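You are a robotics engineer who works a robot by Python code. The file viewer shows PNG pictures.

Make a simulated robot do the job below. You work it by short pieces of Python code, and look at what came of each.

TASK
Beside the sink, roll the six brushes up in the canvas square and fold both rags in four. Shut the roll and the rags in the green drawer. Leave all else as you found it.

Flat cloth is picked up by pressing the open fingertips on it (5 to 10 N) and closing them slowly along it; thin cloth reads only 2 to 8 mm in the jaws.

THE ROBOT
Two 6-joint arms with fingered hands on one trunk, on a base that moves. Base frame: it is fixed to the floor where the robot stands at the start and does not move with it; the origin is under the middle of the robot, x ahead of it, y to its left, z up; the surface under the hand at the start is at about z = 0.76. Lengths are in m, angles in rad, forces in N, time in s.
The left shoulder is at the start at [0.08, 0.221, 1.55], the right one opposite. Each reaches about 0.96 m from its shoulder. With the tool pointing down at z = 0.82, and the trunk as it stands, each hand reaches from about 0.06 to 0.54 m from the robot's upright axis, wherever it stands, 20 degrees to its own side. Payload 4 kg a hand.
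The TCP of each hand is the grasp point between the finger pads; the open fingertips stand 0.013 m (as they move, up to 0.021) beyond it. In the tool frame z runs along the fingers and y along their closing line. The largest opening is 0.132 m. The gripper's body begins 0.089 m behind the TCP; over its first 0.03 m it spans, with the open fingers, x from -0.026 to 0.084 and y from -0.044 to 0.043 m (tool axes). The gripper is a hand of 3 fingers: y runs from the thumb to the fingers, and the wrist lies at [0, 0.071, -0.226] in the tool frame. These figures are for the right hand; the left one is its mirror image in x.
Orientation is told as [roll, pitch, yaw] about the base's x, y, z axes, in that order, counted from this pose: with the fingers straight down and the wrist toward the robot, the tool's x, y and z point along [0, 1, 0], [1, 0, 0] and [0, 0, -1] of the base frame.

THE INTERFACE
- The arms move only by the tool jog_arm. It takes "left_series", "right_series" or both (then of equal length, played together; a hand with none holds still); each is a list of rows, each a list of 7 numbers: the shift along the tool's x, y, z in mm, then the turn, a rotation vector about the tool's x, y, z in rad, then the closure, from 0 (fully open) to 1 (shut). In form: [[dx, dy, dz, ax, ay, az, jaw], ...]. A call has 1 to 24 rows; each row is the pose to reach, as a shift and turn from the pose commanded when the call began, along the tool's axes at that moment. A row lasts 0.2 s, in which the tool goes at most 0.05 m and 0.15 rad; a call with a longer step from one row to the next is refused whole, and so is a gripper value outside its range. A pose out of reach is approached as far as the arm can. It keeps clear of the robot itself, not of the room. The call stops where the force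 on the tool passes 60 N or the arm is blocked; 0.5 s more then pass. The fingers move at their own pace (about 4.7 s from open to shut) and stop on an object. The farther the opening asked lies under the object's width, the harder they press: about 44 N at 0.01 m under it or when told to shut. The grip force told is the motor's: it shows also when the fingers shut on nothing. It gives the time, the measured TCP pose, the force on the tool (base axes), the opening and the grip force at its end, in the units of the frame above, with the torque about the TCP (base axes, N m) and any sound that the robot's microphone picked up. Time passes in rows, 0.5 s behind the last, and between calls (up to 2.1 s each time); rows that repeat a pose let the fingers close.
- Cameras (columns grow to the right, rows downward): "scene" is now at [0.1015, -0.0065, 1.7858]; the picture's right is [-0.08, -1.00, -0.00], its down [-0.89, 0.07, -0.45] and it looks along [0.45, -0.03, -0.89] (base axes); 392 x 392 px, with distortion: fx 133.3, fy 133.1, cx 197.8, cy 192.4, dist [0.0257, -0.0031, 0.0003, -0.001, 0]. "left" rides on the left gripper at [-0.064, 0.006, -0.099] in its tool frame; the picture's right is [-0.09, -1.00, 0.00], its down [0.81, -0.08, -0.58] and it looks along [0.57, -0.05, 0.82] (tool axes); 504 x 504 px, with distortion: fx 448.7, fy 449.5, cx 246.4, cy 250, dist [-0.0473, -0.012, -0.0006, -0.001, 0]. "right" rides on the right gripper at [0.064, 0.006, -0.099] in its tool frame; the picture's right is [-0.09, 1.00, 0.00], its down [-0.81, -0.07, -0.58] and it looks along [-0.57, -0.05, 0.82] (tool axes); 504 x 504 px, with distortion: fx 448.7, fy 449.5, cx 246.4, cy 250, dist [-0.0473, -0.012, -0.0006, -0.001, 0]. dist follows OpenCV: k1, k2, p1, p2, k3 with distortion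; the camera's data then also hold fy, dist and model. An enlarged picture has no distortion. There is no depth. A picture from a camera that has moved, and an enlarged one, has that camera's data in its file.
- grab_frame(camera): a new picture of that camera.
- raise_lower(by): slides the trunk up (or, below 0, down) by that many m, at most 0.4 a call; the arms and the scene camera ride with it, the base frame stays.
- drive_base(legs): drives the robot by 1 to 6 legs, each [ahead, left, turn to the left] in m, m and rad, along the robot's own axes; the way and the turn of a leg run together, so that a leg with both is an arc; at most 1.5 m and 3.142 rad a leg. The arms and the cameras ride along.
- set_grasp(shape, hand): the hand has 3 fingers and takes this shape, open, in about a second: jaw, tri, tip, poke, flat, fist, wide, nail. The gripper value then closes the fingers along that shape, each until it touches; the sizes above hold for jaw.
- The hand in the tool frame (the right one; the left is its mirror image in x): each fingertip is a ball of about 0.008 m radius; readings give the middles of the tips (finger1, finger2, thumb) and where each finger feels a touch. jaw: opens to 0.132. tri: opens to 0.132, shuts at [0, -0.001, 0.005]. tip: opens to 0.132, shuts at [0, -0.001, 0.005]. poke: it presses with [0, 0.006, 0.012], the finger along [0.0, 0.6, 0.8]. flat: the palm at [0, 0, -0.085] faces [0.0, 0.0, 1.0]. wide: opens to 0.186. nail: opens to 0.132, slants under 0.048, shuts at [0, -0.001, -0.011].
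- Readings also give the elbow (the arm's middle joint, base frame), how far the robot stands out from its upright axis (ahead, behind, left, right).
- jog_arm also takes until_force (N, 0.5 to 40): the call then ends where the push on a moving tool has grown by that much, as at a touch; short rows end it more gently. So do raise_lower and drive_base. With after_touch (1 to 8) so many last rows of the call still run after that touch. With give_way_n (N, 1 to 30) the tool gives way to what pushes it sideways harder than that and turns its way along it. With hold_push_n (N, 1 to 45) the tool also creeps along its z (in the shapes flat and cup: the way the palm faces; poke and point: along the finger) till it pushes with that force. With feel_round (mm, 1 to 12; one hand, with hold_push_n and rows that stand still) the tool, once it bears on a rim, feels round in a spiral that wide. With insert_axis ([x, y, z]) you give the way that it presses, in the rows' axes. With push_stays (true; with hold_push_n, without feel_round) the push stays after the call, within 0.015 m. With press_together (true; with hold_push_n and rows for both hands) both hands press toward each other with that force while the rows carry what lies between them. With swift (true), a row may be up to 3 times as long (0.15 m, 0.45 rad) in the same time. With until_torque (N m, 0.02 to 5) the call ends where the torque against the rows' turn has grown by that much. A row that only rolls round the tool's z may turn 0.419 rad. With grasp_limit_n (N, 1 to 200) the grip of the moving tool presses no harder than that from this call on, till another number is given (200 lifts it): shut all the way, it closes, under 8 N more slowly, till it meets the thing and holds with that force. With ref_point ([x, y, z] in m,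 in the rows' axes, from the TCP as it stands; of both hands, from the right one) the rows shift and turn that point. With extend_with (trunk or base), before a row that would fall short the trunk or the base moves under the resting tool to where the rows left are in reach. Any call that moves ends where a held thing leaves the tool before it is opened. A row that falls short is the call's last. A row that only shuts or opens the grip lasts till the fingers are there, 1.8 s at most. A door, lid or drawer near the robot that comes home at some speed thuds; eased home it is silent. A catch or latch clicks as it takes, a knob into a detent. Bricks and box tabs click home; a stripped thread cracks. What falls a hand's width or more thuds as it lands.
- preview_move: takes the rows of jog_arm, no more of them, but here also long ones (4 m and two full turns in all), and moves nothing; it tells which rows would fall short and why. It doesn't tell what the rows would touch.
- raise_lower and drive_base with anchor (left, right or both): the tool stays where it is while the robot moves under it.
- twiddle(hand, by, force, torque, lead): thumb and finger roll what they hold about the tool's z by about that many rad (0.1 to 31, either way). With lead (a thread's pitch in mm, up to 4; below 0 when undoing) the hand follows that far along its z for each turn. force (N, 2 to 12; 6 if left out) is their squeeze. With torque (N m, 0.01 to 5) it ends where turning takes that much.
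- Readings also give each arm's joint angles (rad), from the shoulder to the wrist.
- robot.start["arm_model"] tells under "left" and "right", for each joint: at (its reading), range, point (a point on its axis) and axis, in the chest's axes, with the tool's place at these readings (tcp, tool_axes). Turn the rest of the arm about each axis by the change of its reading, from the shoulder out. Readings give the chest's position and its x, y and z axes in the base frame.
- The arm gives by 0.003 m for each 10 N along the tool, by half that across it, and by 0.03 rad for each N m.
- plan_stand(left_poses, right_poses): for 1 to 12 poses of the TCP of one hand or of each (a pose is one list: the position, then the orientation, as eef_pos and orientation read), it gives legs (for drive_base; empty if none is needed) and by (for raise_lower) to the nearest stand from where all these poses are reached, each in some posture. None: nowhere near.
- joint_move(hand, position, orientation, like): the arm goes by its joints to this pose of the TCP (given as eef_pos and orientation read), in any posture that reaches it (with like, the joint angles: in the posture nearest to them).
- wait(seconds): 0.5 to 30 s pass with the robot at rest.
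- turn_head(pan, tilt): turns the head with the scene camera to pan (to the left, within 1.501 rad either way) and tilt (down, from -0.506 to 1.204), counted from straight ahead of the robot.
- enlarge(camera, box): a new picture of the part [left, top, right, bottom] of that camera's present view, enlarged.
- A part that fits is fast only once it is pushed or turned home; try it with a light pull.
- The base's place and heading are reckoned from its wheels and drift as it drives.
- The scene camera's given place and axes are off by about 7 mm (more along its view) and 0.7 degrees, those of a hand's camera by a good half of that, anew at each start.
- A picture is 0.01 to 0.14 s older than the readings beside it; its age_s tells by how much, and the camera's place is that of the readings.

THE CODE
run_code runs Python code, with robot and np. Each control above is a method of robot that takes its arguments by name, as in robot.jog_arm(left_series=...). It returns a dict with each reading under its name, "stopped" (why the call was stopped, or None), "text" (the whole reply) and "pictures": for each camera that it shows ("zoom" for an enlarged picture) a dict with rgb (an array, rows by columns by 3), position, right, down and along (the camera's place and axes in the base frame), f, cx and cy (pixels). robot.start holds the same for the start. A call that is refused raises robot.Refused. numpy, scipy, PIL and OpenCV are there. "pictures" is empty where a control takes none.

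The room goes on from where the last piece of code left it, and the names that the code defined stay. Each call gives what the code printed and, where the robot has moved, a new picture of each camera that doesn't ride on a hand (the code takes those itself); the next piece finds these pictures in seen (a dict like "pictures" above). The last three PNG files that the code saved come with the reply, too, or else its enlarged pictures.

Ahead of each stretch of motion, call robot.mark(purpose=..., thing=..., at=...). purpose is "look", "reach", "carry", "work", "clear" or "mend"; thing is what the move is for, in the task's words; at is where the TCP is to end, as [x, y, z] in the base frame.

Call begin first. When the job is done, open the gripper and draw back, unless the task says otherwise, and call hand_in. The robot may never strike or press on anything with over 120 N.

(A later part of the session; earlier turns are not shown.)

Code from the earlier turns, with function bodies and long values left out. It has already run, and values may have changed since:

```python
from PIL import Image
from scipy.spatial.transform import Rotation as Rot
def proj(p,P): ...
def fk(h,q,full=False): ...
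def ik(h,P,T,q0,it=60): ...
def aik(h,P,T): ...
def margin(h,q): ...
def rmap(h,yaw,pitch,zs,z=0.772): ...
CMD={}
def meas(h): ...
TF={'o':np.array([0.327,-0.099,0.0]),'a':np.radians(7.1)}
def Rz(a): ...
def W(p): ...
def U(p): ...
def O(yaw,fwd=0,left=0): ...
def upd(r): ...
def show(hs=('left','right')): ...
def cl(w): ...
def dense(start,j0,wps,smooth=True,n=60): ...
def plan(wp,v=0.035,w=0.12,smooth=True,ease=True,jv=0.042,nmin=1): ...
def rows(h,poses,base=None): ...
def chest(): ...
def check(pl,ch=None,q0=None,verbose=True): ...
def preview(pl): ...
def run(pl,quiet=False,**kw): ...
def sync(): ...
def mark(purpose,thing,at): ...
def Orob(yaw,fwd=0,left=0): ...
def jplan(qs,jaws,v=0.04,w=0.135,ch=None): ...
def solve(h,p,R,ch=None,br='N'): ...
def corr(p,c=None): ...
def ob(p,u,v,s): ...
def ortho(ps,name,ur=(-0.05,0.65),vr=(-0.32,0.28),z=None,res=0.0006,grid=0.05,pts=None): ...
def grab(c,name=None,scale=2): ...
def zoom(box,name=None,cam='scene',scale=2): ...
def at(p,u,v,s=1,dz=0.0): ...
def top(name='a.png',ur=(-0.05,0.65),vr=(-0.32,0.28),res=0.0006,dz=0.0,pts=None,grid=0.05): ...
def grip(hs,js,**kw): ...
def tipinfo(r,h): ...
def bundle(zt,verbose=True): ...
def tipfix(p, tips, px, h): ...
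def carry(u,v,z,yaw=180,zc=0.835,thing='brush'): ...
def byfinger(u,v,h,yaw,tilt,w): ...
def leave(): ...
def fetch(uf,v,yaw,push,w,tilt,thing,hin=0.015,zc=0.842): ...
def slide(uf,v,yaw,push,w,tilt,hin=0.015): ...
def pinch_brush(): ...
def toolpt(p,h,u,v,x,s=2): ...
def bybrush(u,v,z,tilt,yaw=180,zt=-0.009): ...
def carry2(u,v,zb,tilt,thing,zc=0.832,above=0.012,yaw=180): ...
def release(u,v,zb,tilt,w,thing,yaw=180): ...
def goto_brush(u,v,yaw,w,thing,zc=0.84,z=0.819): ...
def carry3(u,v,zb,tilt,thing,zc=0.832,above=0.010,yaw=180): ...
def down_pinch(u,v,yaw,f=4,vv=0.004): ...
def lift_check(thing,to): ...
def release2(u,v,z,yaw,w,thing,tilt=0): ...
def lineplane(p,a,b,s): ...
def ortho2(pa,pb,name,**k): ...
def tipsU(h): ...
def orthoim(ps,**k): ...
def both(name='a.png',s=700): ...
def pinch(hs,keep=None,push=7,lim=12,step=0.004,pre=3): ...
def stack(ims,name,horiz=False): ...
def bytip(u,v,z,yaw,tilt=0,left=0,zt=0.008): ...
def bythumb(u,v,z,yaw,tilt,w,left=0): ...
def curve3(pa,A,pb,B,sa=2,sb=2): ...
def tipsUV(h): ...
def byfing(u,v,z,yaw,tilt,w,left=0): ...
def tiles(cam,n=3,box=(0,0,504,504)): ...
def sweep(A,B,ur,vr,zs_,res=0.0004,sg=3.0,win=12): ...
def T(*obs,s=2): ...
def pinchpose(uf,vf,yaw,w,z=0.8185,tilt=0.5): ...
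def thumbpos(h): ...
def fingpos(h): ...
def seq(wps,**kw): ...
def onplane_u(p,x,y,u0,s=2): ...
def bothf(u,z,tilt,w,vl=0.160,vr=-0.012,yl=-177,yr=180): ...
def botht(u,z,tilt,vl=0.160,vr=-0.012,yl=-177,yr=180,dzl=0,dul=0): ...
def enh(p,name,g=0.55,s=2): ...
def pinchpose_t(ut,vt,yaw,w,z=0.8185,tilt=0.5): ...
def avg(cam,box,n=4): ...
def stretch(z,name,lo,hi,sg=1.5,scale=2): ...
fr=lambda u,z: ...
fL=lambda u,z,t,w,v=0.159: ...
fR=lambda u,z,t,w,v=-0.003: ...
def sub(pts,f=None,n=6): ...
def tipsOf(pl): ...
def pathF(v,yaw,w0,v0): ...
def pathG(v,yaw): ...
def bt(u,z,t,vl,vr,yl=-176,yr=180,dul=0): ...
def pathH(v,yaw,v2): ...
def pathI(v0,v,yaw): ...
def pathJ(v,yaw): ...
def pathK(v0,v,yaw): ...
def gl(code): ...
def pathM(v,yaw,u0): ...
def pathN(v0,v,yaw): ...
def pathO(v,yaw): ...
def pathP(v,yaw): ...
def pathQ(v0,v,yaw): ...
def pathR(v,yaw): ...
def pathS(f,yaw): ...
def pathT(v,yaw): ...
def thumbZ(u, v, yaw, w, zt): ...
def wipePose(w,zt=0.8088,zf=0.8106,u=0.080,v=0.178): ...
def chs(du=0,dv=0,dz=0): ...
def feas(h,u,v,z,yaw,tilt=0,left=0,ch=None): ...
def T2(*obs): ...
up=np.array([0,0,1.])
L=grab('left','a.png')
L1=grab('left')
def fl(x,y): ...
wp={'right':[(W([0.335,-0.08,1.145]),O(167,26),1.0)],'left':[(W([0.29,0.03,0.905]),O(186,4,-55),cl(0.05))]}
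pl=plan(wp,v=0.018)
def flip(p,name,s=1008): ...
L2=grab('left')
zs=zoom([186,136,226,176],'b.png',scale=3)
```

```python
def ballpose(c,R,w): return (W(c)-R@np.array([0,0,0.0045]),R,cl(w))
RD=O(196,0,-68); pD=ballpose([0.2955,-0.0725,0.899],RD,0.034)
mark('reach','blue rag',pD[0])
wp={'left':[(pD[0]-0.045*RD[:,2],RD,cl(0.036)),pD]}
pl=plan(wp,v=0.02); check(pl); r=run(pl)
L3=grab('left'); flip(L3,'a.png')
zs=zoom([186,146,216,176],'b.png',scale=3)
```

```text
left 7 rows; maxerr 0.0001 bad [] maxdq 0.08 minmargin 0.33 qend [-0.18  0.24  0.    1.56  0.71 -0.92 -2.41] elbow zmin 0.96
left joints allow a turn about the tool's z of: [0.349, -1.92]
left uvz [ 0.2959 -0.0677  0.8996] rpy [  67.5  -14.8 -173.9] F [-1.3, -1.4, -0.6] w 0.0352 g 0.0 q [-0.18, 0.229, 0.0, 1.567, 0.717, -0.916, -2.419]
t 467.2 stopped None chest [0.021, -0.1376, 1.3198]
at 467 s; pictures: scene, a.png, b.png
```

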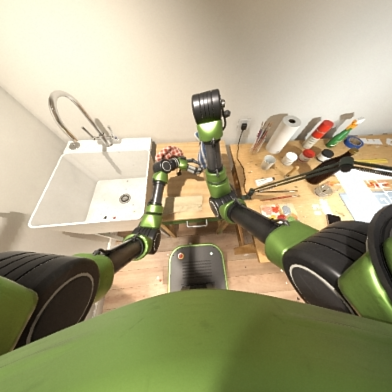

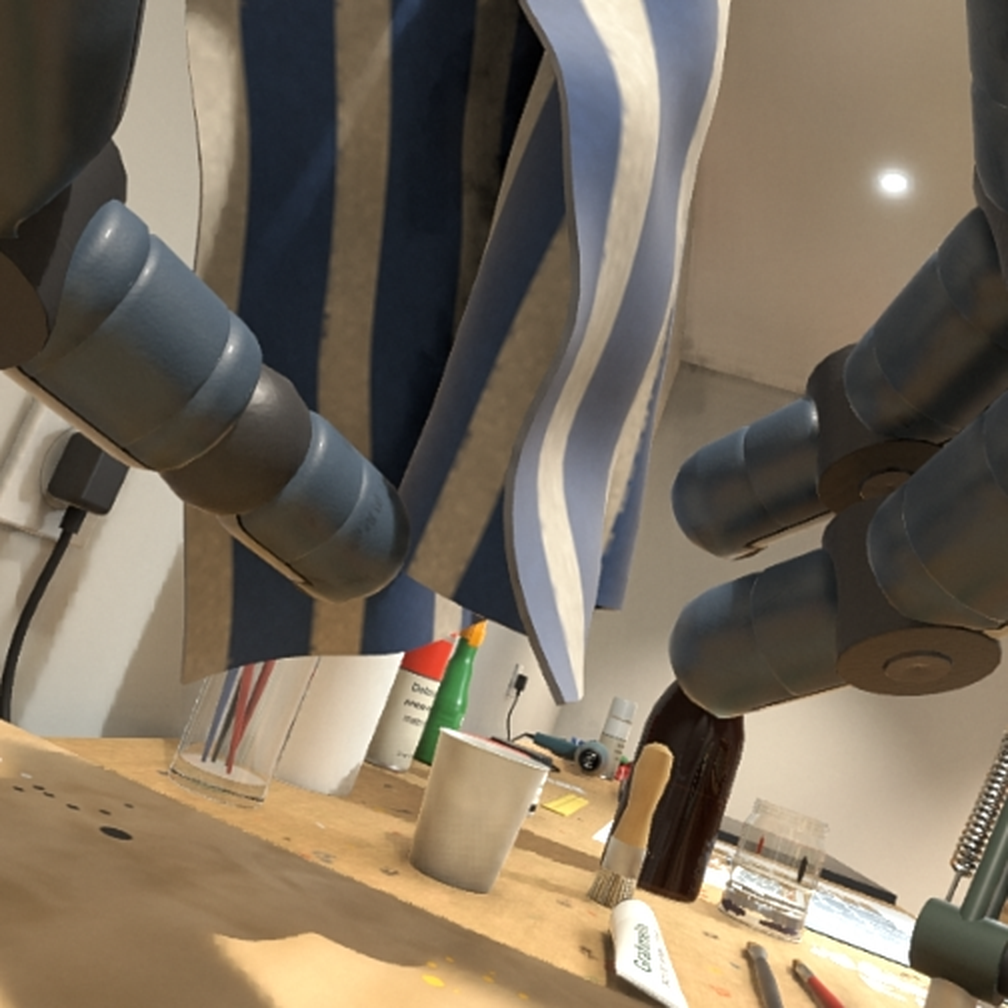

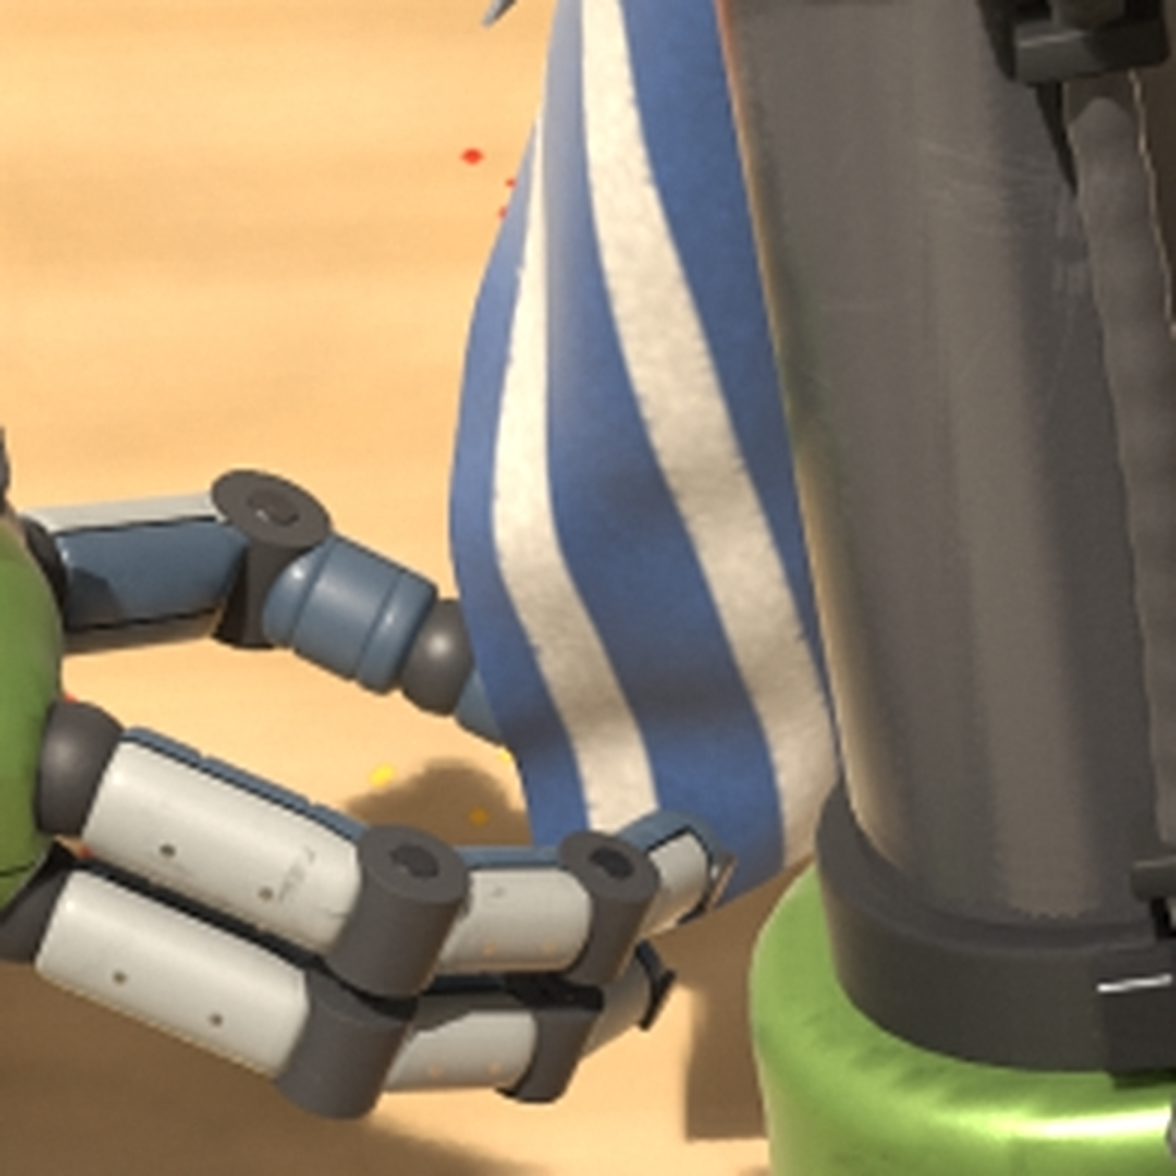

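```python
p,R=CMD['left']
pl={'left':[(p+0.002*up,R,cl(0.02)),(p+0.002*up,R,1.0),(p+0.002*up,R,1.0)]}
r=run(pl,grasp_limit_n=12); tipinfo(r,'left')
L3=grab('left'); flip(L3,'a.png')
zs=zoom([186,146,216,176],'b.png',scale=3)
```

```text
left joints allow a turn about the tool's z of: [0.349, -1.92]
left uvz [ 0.2958 -0.0679  0.9018] rpy [  67.4  -14.8 -173.9] F [-1.7, -0.9, -1.2] w 0.0 g 11.5 q [-0.182, 0.23, 0.0, 1.573, 0.712, -0.92, -2.412]
t 469.6 stopped None chest [0.021, -0.1376, 1.3198]
left tips z-ZT [0.0897, 0.1113, 0.0988] tool [[-0.0114, 0.0012, 0.0061], [0.012, 0.004, 0.0061], [0.0008, -0.0085, 0.0041]] touch None meanF [-1.54, -0.88, -1.28]
at 470 s; pictures: scene, a.png, b.png
```

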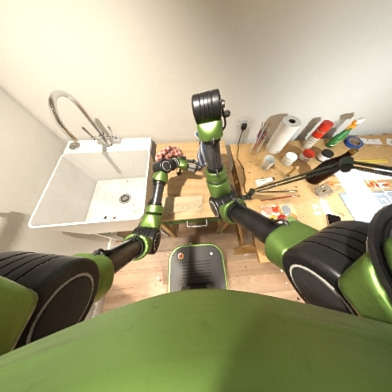

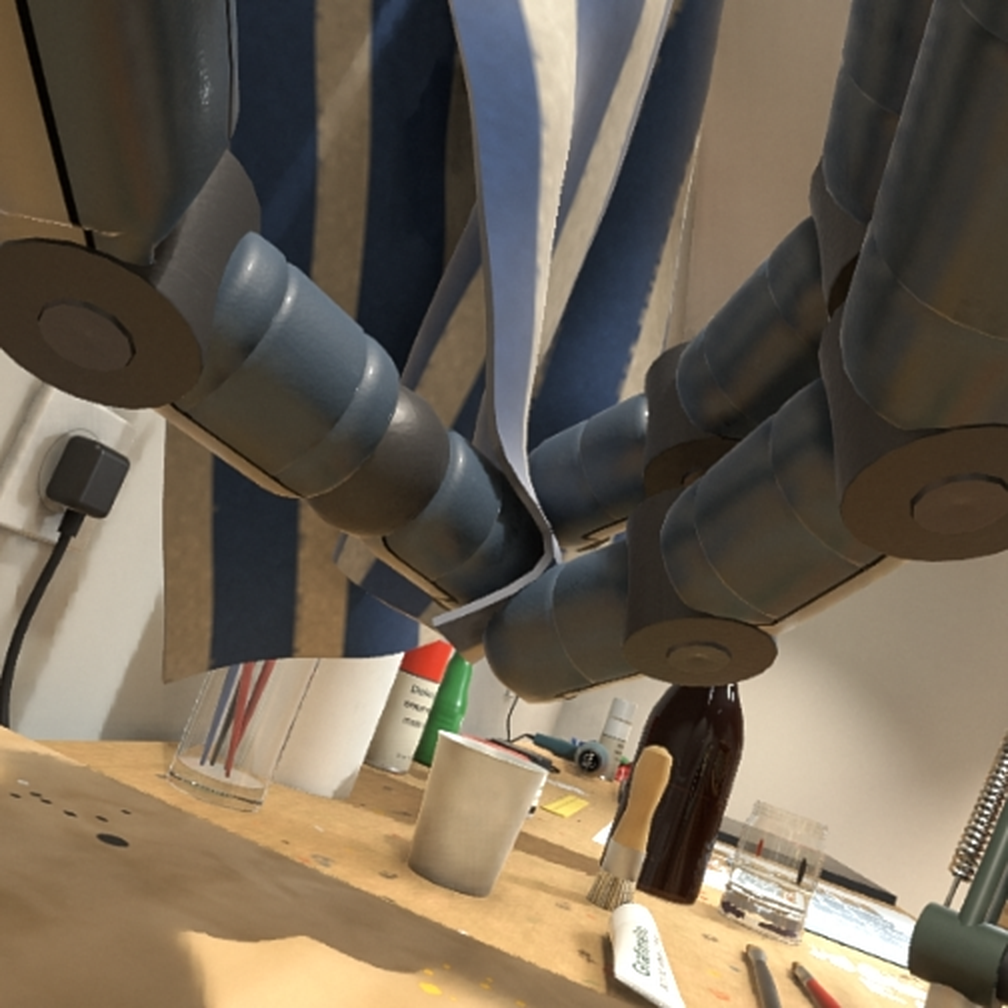

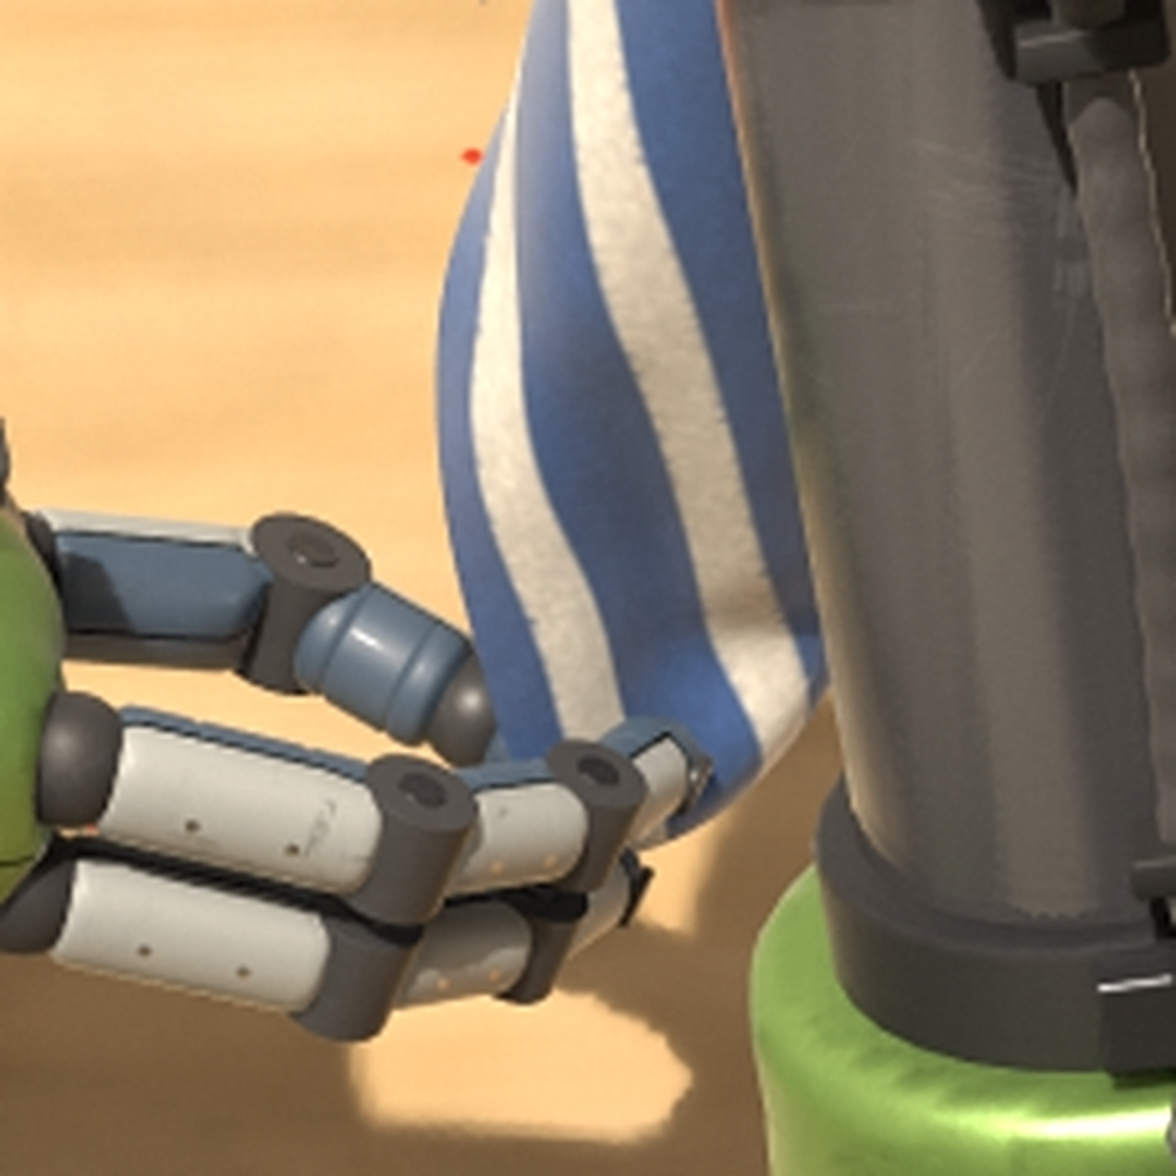

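```python
print([(t,lf,feas('left',0.30,0.08,1.17,190,t,lf)) for t in (15,25,35) for lf in (0,10,20)])
wp={'left':[(W([0.30,0.04,1.0]),O(193,10,-38),1.0),(W([0.30,0.08,1.17]),O(190,22,5),1.0)],
    'right':[(W([0.33,-0.115,1.09]),O(167,20,10),1.0),(W([0.31,-0.06,0.985]),O(167,12,28),1.0)]}
pl=plan(wp,v=0.035); res=check(pl)
print([round(float(np.linalg.norm(a[0]-b[0])),3) for a,b in zip(pl['left'],pl['right'])])
```

```text
[(15, 0, (0.09, 1.06)), (15, 10, (-0.02, 1.07)), (15, 20, (-0.11, 1.06)), (25, 0, (0.11, 1.04)), (25, 10, (0.01, 1.04)), (25, 20, (-0.07, 1.04)), (35, 0, (0.15, 1.01)), (35, 10, (0.06, 1.01)), (35, 20, (-0.01, 1.01))]
left 13 rows; maxerr 0.0000 bad [] maxdq 0.12 minmargin 0.05 qend [-0.42  0.66  0.    2.11 -0.54 -1.74 -2.95] elbow zmin 0.96
right 13 rows; maxerr 0.0002 bad [] maxdq 0.06 minmargin 0.21 qend [-0.17  0.32  0.    1.97  0.07 -1.37 -2.53] elbow zmin 0.98
min wrist dist 0.267
[0.234, 0.215, 0.202, 0.193, 0.186, 0.178, 0.172, 0.172, 0.176, 0.185, 0.2, 0.22, 0.232]
at 470 s; pictures: none, as the robot has not moved
```

```python
mark('carry','blue rag',W([0.30,0.08,1.17]))
wp={'left':[(W([0.30,0.04,1.0]),O(195,10,-38),1.0),(W([0.30,0.08,1.17]),O(194,22,0),1.0)],
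    'right':[(W([0.33,-0.115,1.09]),O(167,20,10),1.0),(W([0.31,-0.06,0.985]),O(167,12,28),1.0)]}
pl=plan(wp,v=0.032); res=check(pl); r=run(pl)
zs=zoom([150,100,240,190],'a.png',scale=3)
```

```text
left 12 rows; maxerr 0.0000 bad [] maxdq 0.12 minmargin 0.16 qend [-0.39  0.66  0.    2.13 -0.5  -1.76 -2.85] elbow zmin 0.96
right 12 rows; maxerr 0.0000 bad [] maxdq 0.06 minmargin 0.21 qend [-0.17  0.32  0.    1.97  0.07 -1.37 -2.53] elbow zmin 0.98
min wrist dist 0.274
left joints allow a turn about the tool's z of: [0.175, -0.698] | right joints allow a turn about the tool's z of: [1.047, -0.349]
left uvz [0.3006 0.08   1.1677] rpy [   5.5   21.1 -165.2] F [-0.3, -1.3, -4.7] w 0.0 g 12.1 q [-0.384, 0.653, 0.0, 2.138, -0.499, -1.765, -2.85]
right uvz [ 0.3099 -0.0599  0.9859] rpy [-30.2   5.1 165.3] F [-0.9, 4.5, 3.8] w 0.0054 g 11.8 q [-0.178, 0.316, 0.0, 1.986, 0.059, -1.377, -2.519]
t 472.6 stopped None chest [0.0212, -0.1381, 1.3198]
at 473 s; pictures: scene, a.png
```

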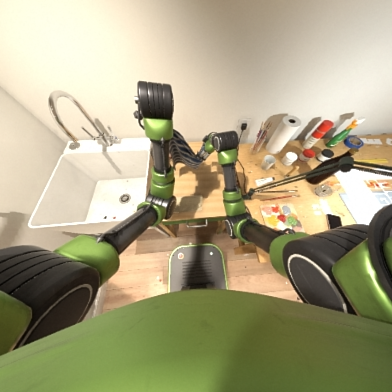

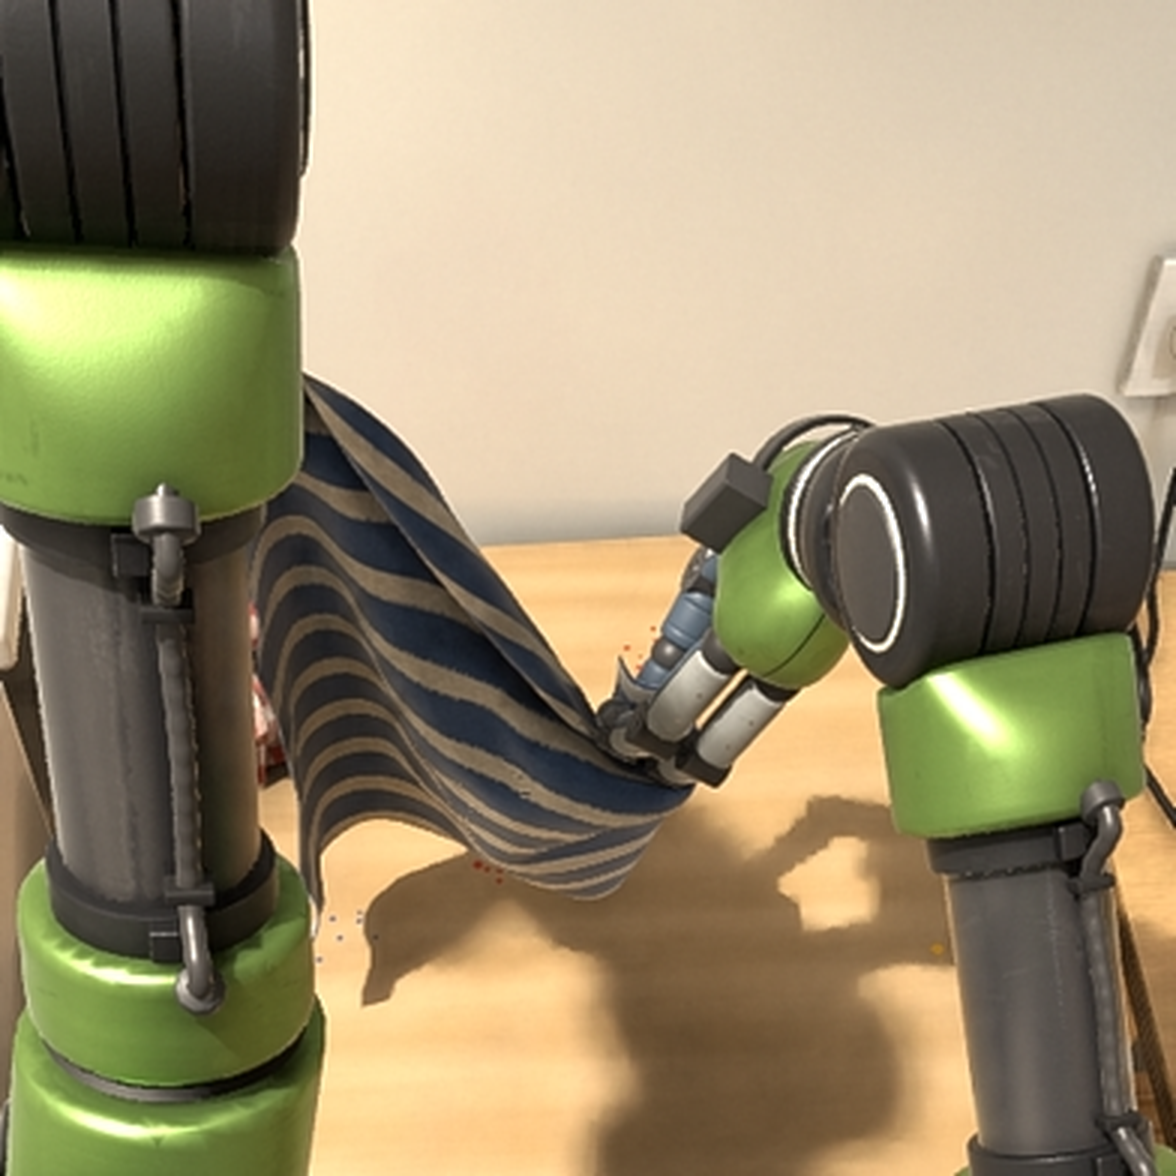

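```python
mark('clear','blue rag',W([0.295,-0.075,0.97]))
wp={'right':[(W([0.309,-0.052,0.992]),O(167,12,28),cl(0.012)),(W([0.309,-0.052,0.992]),O(167,12,30),cl(0.035)),(W([0.295,-0.075,0.97]),O(168,6,50),cl(0.05))]}
pl=plan(wp,v=0.025); res=check(pl); r=run(pl)
zs=zoom([150,100,240,190],'a.png',scale=3)
R1=grab('right'); flip(R1,'b.png')
```

```text
right 11 rows; maxerr 0.0000 bad [] maxdq 0.15 minmargin 0.45 qend [ 0.03  0.25  0.    1.89  0.54 -1.28 -2.55] elbow zmin 0.97
right joints allow a turn about the tool's z of: [1.222, -0.349]
right uvz [ 0.294  -0.0758  0.9697] rpy [-50.1  -4.1 169.9] F [-0.9, 3.2, -1.1] w 0.049 g 0.1 q [0.026, 0.244, 0.0, 1.906, 0.539, -1.285, -2.543]
t 476.0 stopped None chest [0.0211, -0.1385, 1.3198]
at 477 s; pictures: scene, a.png, b.png
```

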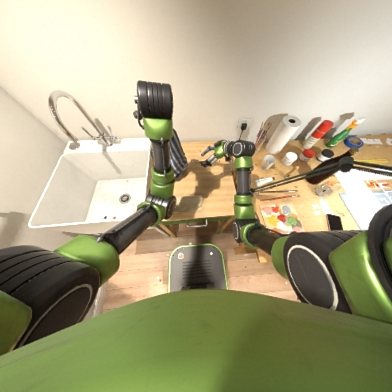

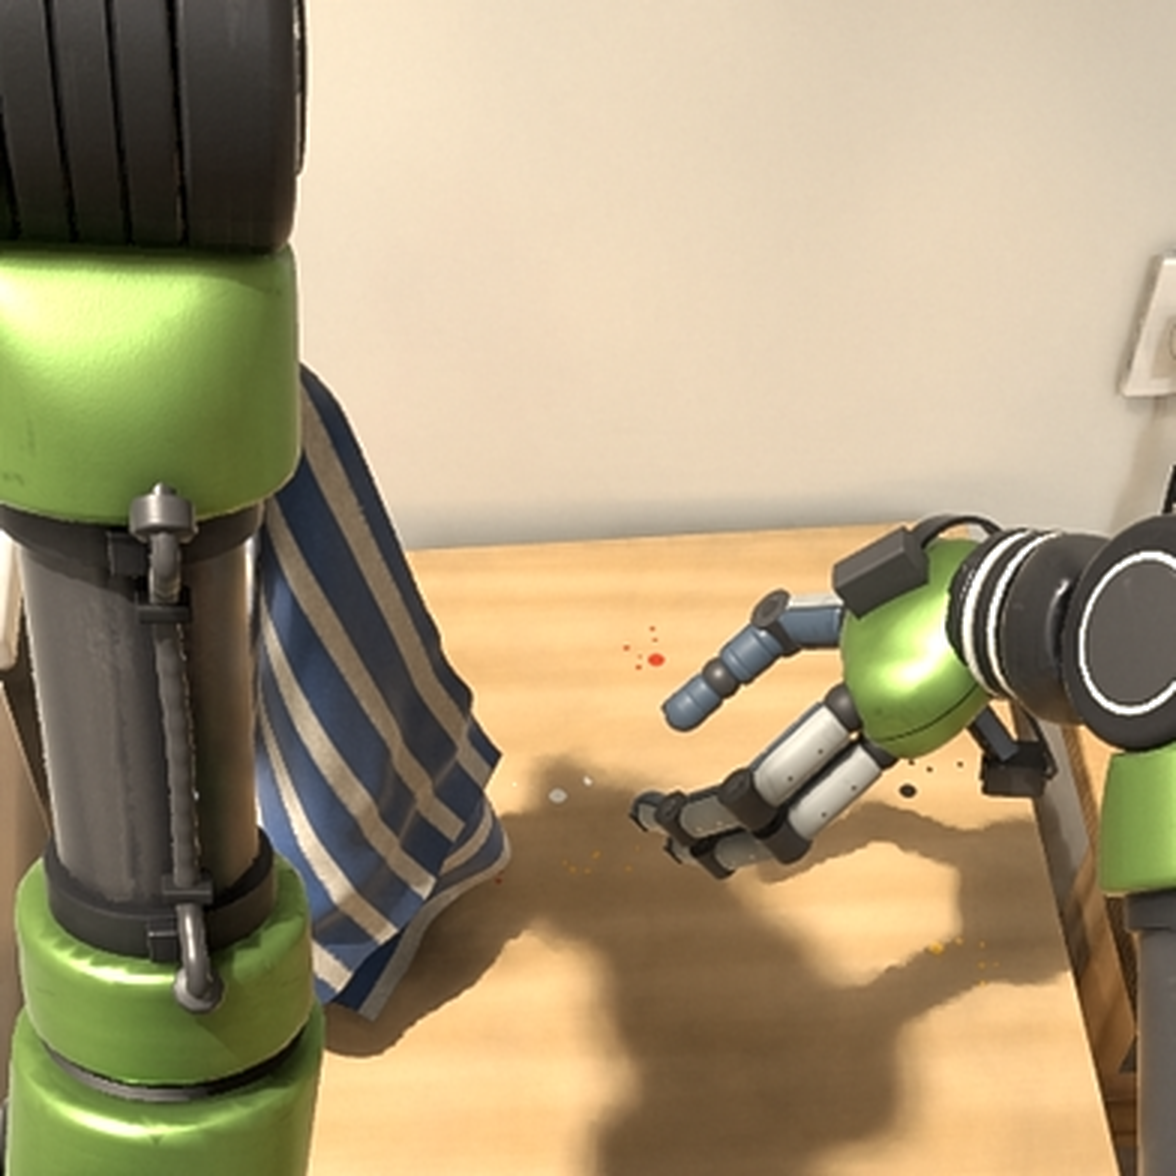

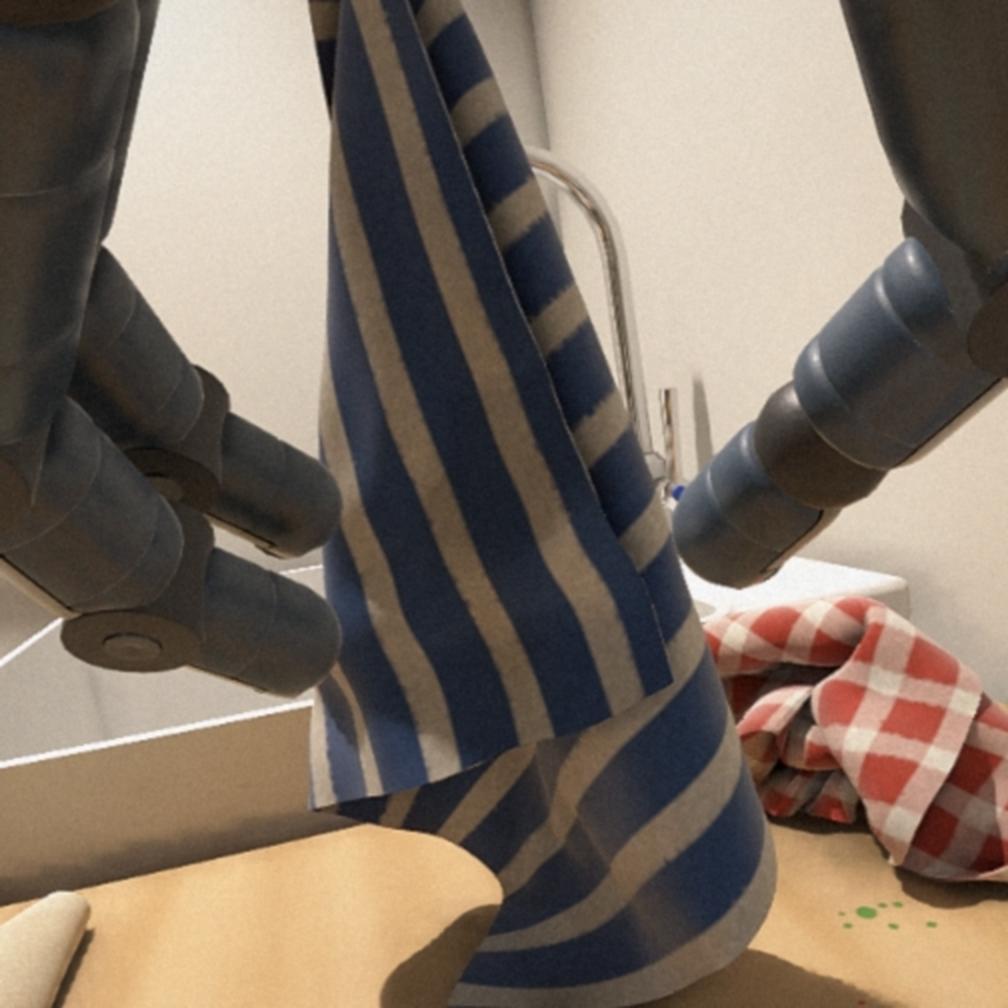

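```python
print('A',T2((R1,)+fl(673,683)+(2,),(zs,501,757,3)))
print('s1 far',T2((R1,)+fl(645,696)+(2,),(zs,490,773,3)))
print('s1 near',T2((R1,)+fl(613,716)+(2,),(zs,480,790,3)))
print('s2 far',T2((R1,)+fl(555,737)+(2,),(zs,464,825,3)))
print('s3 far',T2((R1,)+fl(462,767)+(2,),(zs,436,880,3)))
print('edge'); curve3(R1,[fl(660,630),fl(635,565),fl(600,500),fl(560,400)],zs,[(501,757),(490,740),(473,715),(470,690),(445,650),(420,580),(385,500)],2,3)
zs2=zoom([178,148,200,170],'a.png',scale=3)
L1=grab('left'); flip(L1,'b.png')
```

```text
A (array([0.3494, 0.0055, 0.9165]), [[-1.5, 1.8], [0.0, 0.9]])
s1 far (array([0.3435, 0.011 , 0.9129]), [[-1.4, 1.6], [0.0, 0.8]])
s1 near (array([0.3366, 0.0162, 0.9083]), [[-2.4, 2.9], [0.1, 1.5]])
s2 far (array([0.3221, 0.0245, 0.9029]), [[-1.6, 2.0], [0.1, 1.0]])
s3 far (array([0.298 , 0.0389, 0.895 ]), [[-1.3, 1.6], [0.2, 0.9]])
edge
(347, 377) [([0.348, 0.0086, 0.9289], [493.0, 744.0], np.float64(0.0)), ([0.3481, 0.0087, 0.9289], [492.0, 744.0], np.float64(0.0))]
(372, 442) [([0.3457, 0.0139, 0.9455], [479.0, 723.0], np.float64(0.0))]
(407, 507) [([0.3393, 0.0159, 0.9632], [472.0, 707.0], np.float64(0.0))]
(447, 607) [([0.3335, 0.0194, 0.9897], [460.0, 673.0], np.float64(0.0))]
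at 478 s; pictures: a.png, b.png
```

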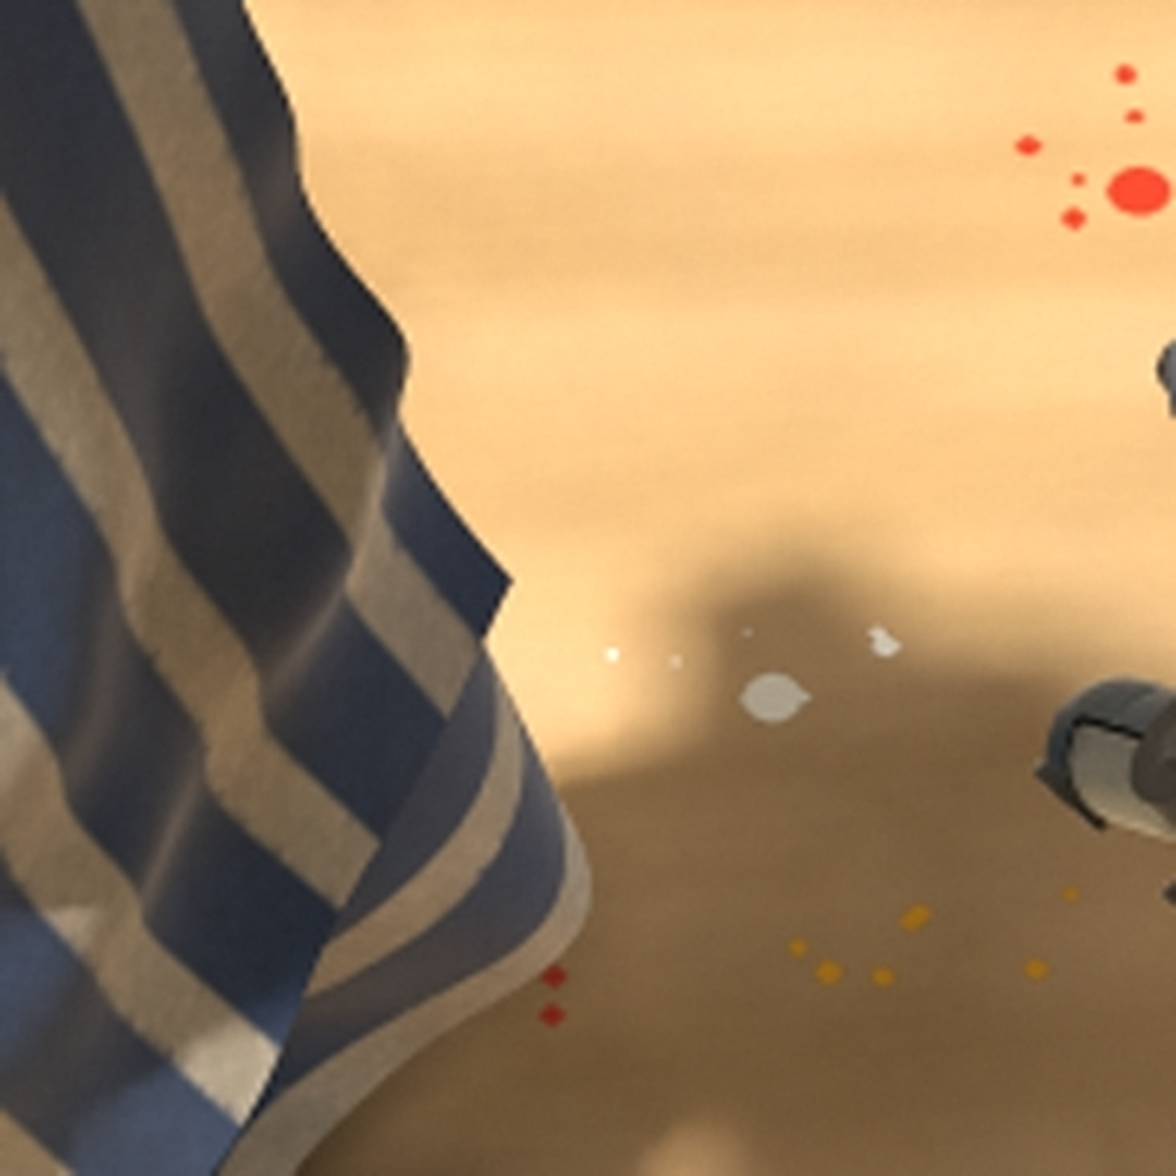

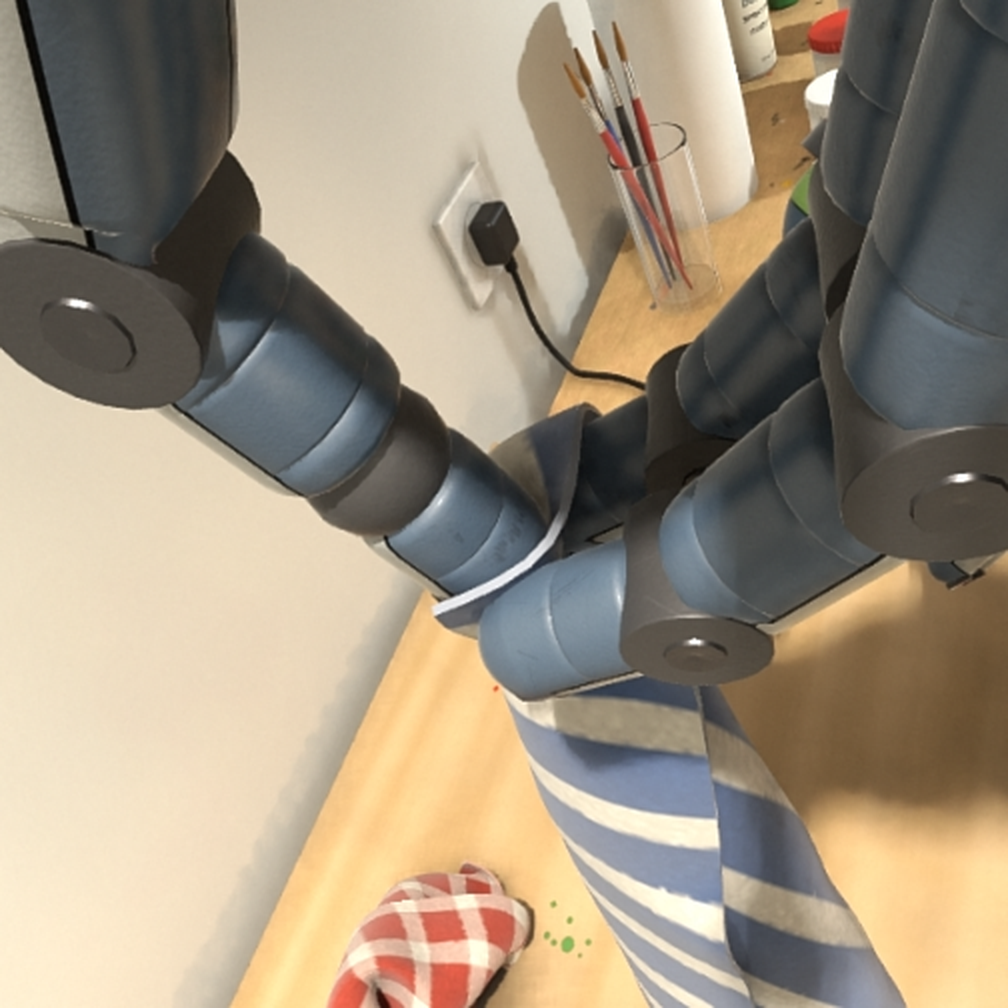

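```python
def OA(al,th,roll=0,side='right'):
    """tool z leans th deg from straight down toward azimuth al (bench frame); y horizontal"""
    a=np.radians(al); t=np.radians(th); z=np.array([np.cos(a)*np.sin(t),np.sin(a)*np.sin(t),-np.cos(t)])
    b=a+(np.pi/2 if side=='right' else -np.pi/2); y=np.array([np.cos(b),np.sin(b),0]); x=np.cross(y,z)
    return Rz(TF['a'])@np.stack([x,y,z],1)@Rot.from_euler('z',roll,degrees=True).as_matrix()
print(np.abs(OA(90,50)-O(180,0,50)).max(), np.abs(OA(-90,50,side='left')-O(180,0,-50)).max())
def feasR(h,p,R,ch=None):
    q=solve(h,W(p),R,ch)
    if q is None: return None
    return round(float(margin(h,q)),2),round(float(q[3]),2)
for th in (45,55,65):
    print(th,[(al,feasR('right',[0.338,0.016,0.932],OA(al,th))) for al in (90,100,110,120,130)])
print([(y,lf,feas('left',0.28,0.06,1.17,y,22,lf)) for y in (175,180,186) for lf in (0,-15)])
```

```text
1.1102230246251565e-16 2.220446049250313e-16
45 [(90, (0.3, 1.59)), (100, (0.11, 1.48)), (110, (-0.07, 1.35)), (120, (-0.04, 1.19)), (130, (0.13, 1.01))]
55 [(90, (0.26, 1.55)), (100, (0.07, 1.41)), (110, (-0.1, 1.25)), (120, (-0.01, 1.06)), (130, (0.17, 0.81))]
65 [(90, (0.18, 1.48)), (100, (0.0, 1.32)), (110, (-0.12, 1.14)), (120, (0.04, 0.9)), (130, (0.26, 0.52))]
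[(175, 0, (-0.07, 1.04)), (175, -15, (0.11, 1.03)), (180, 0, (-0.01, 1.04)), (180, -15, (0.18, 1.03)), (186, 0, (0.06, 1.04)), (186, -15, (0.25, 1.03))]
at 478 s; pictures: none, as the robot has not moved
```

```python
RA=OA(104,58,10); print(feasR('right',[0.335,0.016,0.93],RA))
pA=ballpose([0.335,0.0175,0.9295],RA,0.042)
mark('reach','blue rag',pA[0])
wp={'right':[(pA[0]-0.04*RA[:,2],RA,cl(0.044)),pA]}
pl=plan(wp,v=0.02); check(pl); r=run(pl)
R1=grab('right'); flip(R1,'a.png')
zs2=zoom([178,146,204,172],'b.png',scale=3)
```

```text
(0.19, 1.36)
right 8 rows; maxerr 0.0001 bad [] maxdq 0.12 minmargin 0.19 qend [-0.08  0.49  0.    1.36  0.84 -1.19 -2.81] elbow zmin 0.97
right joints allow a turn about the tool's z of: [1.745, -0.175]
right uvz [0.3357 0.014  0.9318] rpy [ -57.7   -8.6 -171.5] F [-0.5, 2.5, -2.2] w 0.0438 g 0.0 q [-0.079, 0.475, 0.0, 1.382, 0.831, -1.199, -2.796]
t 480.4 stopped None chest [0.0215, -0.1382, 1.3198]
at 481 s; pictures: scene, a.png, b.png
```

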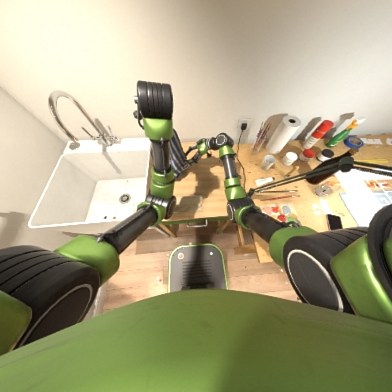

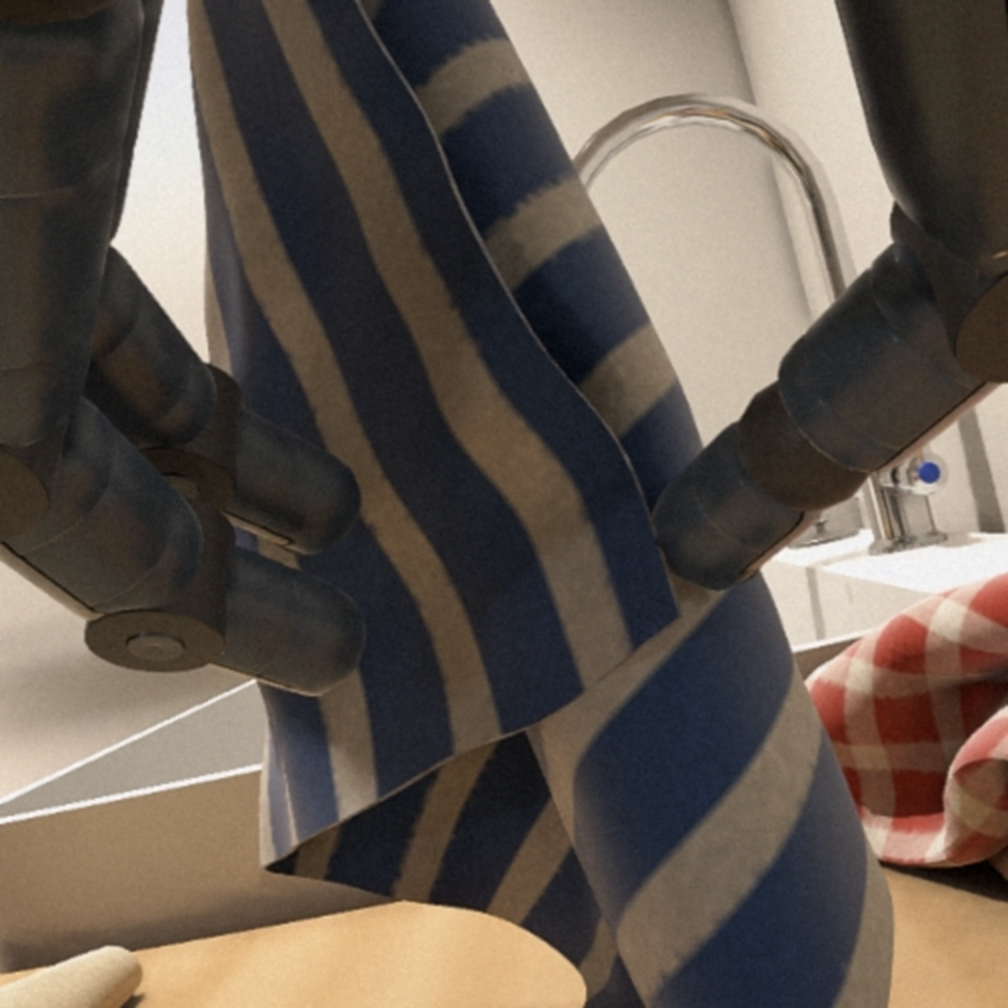

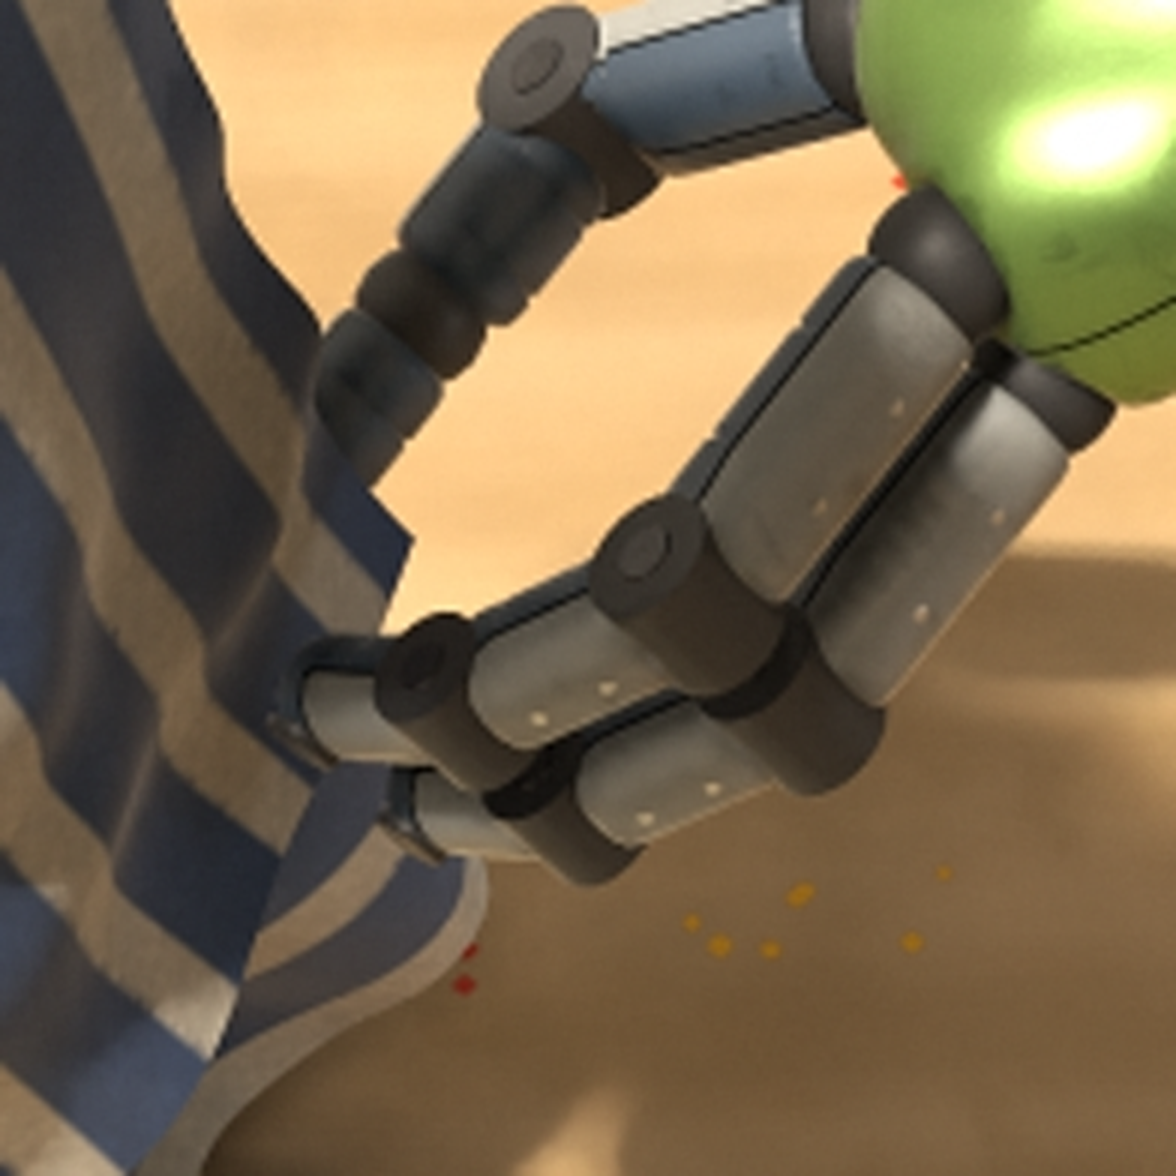

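```python
p,R=CMD['right']; zt=R[:,2]; yt=R[:,1]
pl={'right':[(p+0.004*zt+0.003*yt,R,cl(0.036)),(p+0.005*zt+0.004*yt,R,cl(0.018)),(p+0.005*zt+0.004*yt,R,1.0),(p+0.005*zt+0.004*yt,R,1.0)]}
r=run(pl,grasp_limit_n=12); tipinfo(r,'right')
R1=grab('right'); enh(R1,'a.png',g=0.6,s=2)
zs2=zoom([178,146,204,172],'b.png',scale=3)
```

```text
right joints allow a turn about the tool's z of: [1.745, -0.175]
right uvz [0.3309 0.0171 0.9297] rpy [ -57.7   -8.6 -171.5] F [-0.8, 2.6, -1.9] w 0.0 g 12.3 q [-0.086, 0.461, 0.0, 1.398, 0.827, -1.196, -2.789]
t 483.7 stopped None chest [0.0215, -0.1382, 1.3198]
right tips z-ZT [0.1162, 0.1374, 0.1244] tool [[0.0121, 0.0044, 0.0077], [-0.0121, 0.006, 0.0063], [0.0008, -0.0079, 0.0066]] touch None meanF [-0.74, 2.55, -2.16]
at 484 s; pictures: scene, a.png, b.png
```

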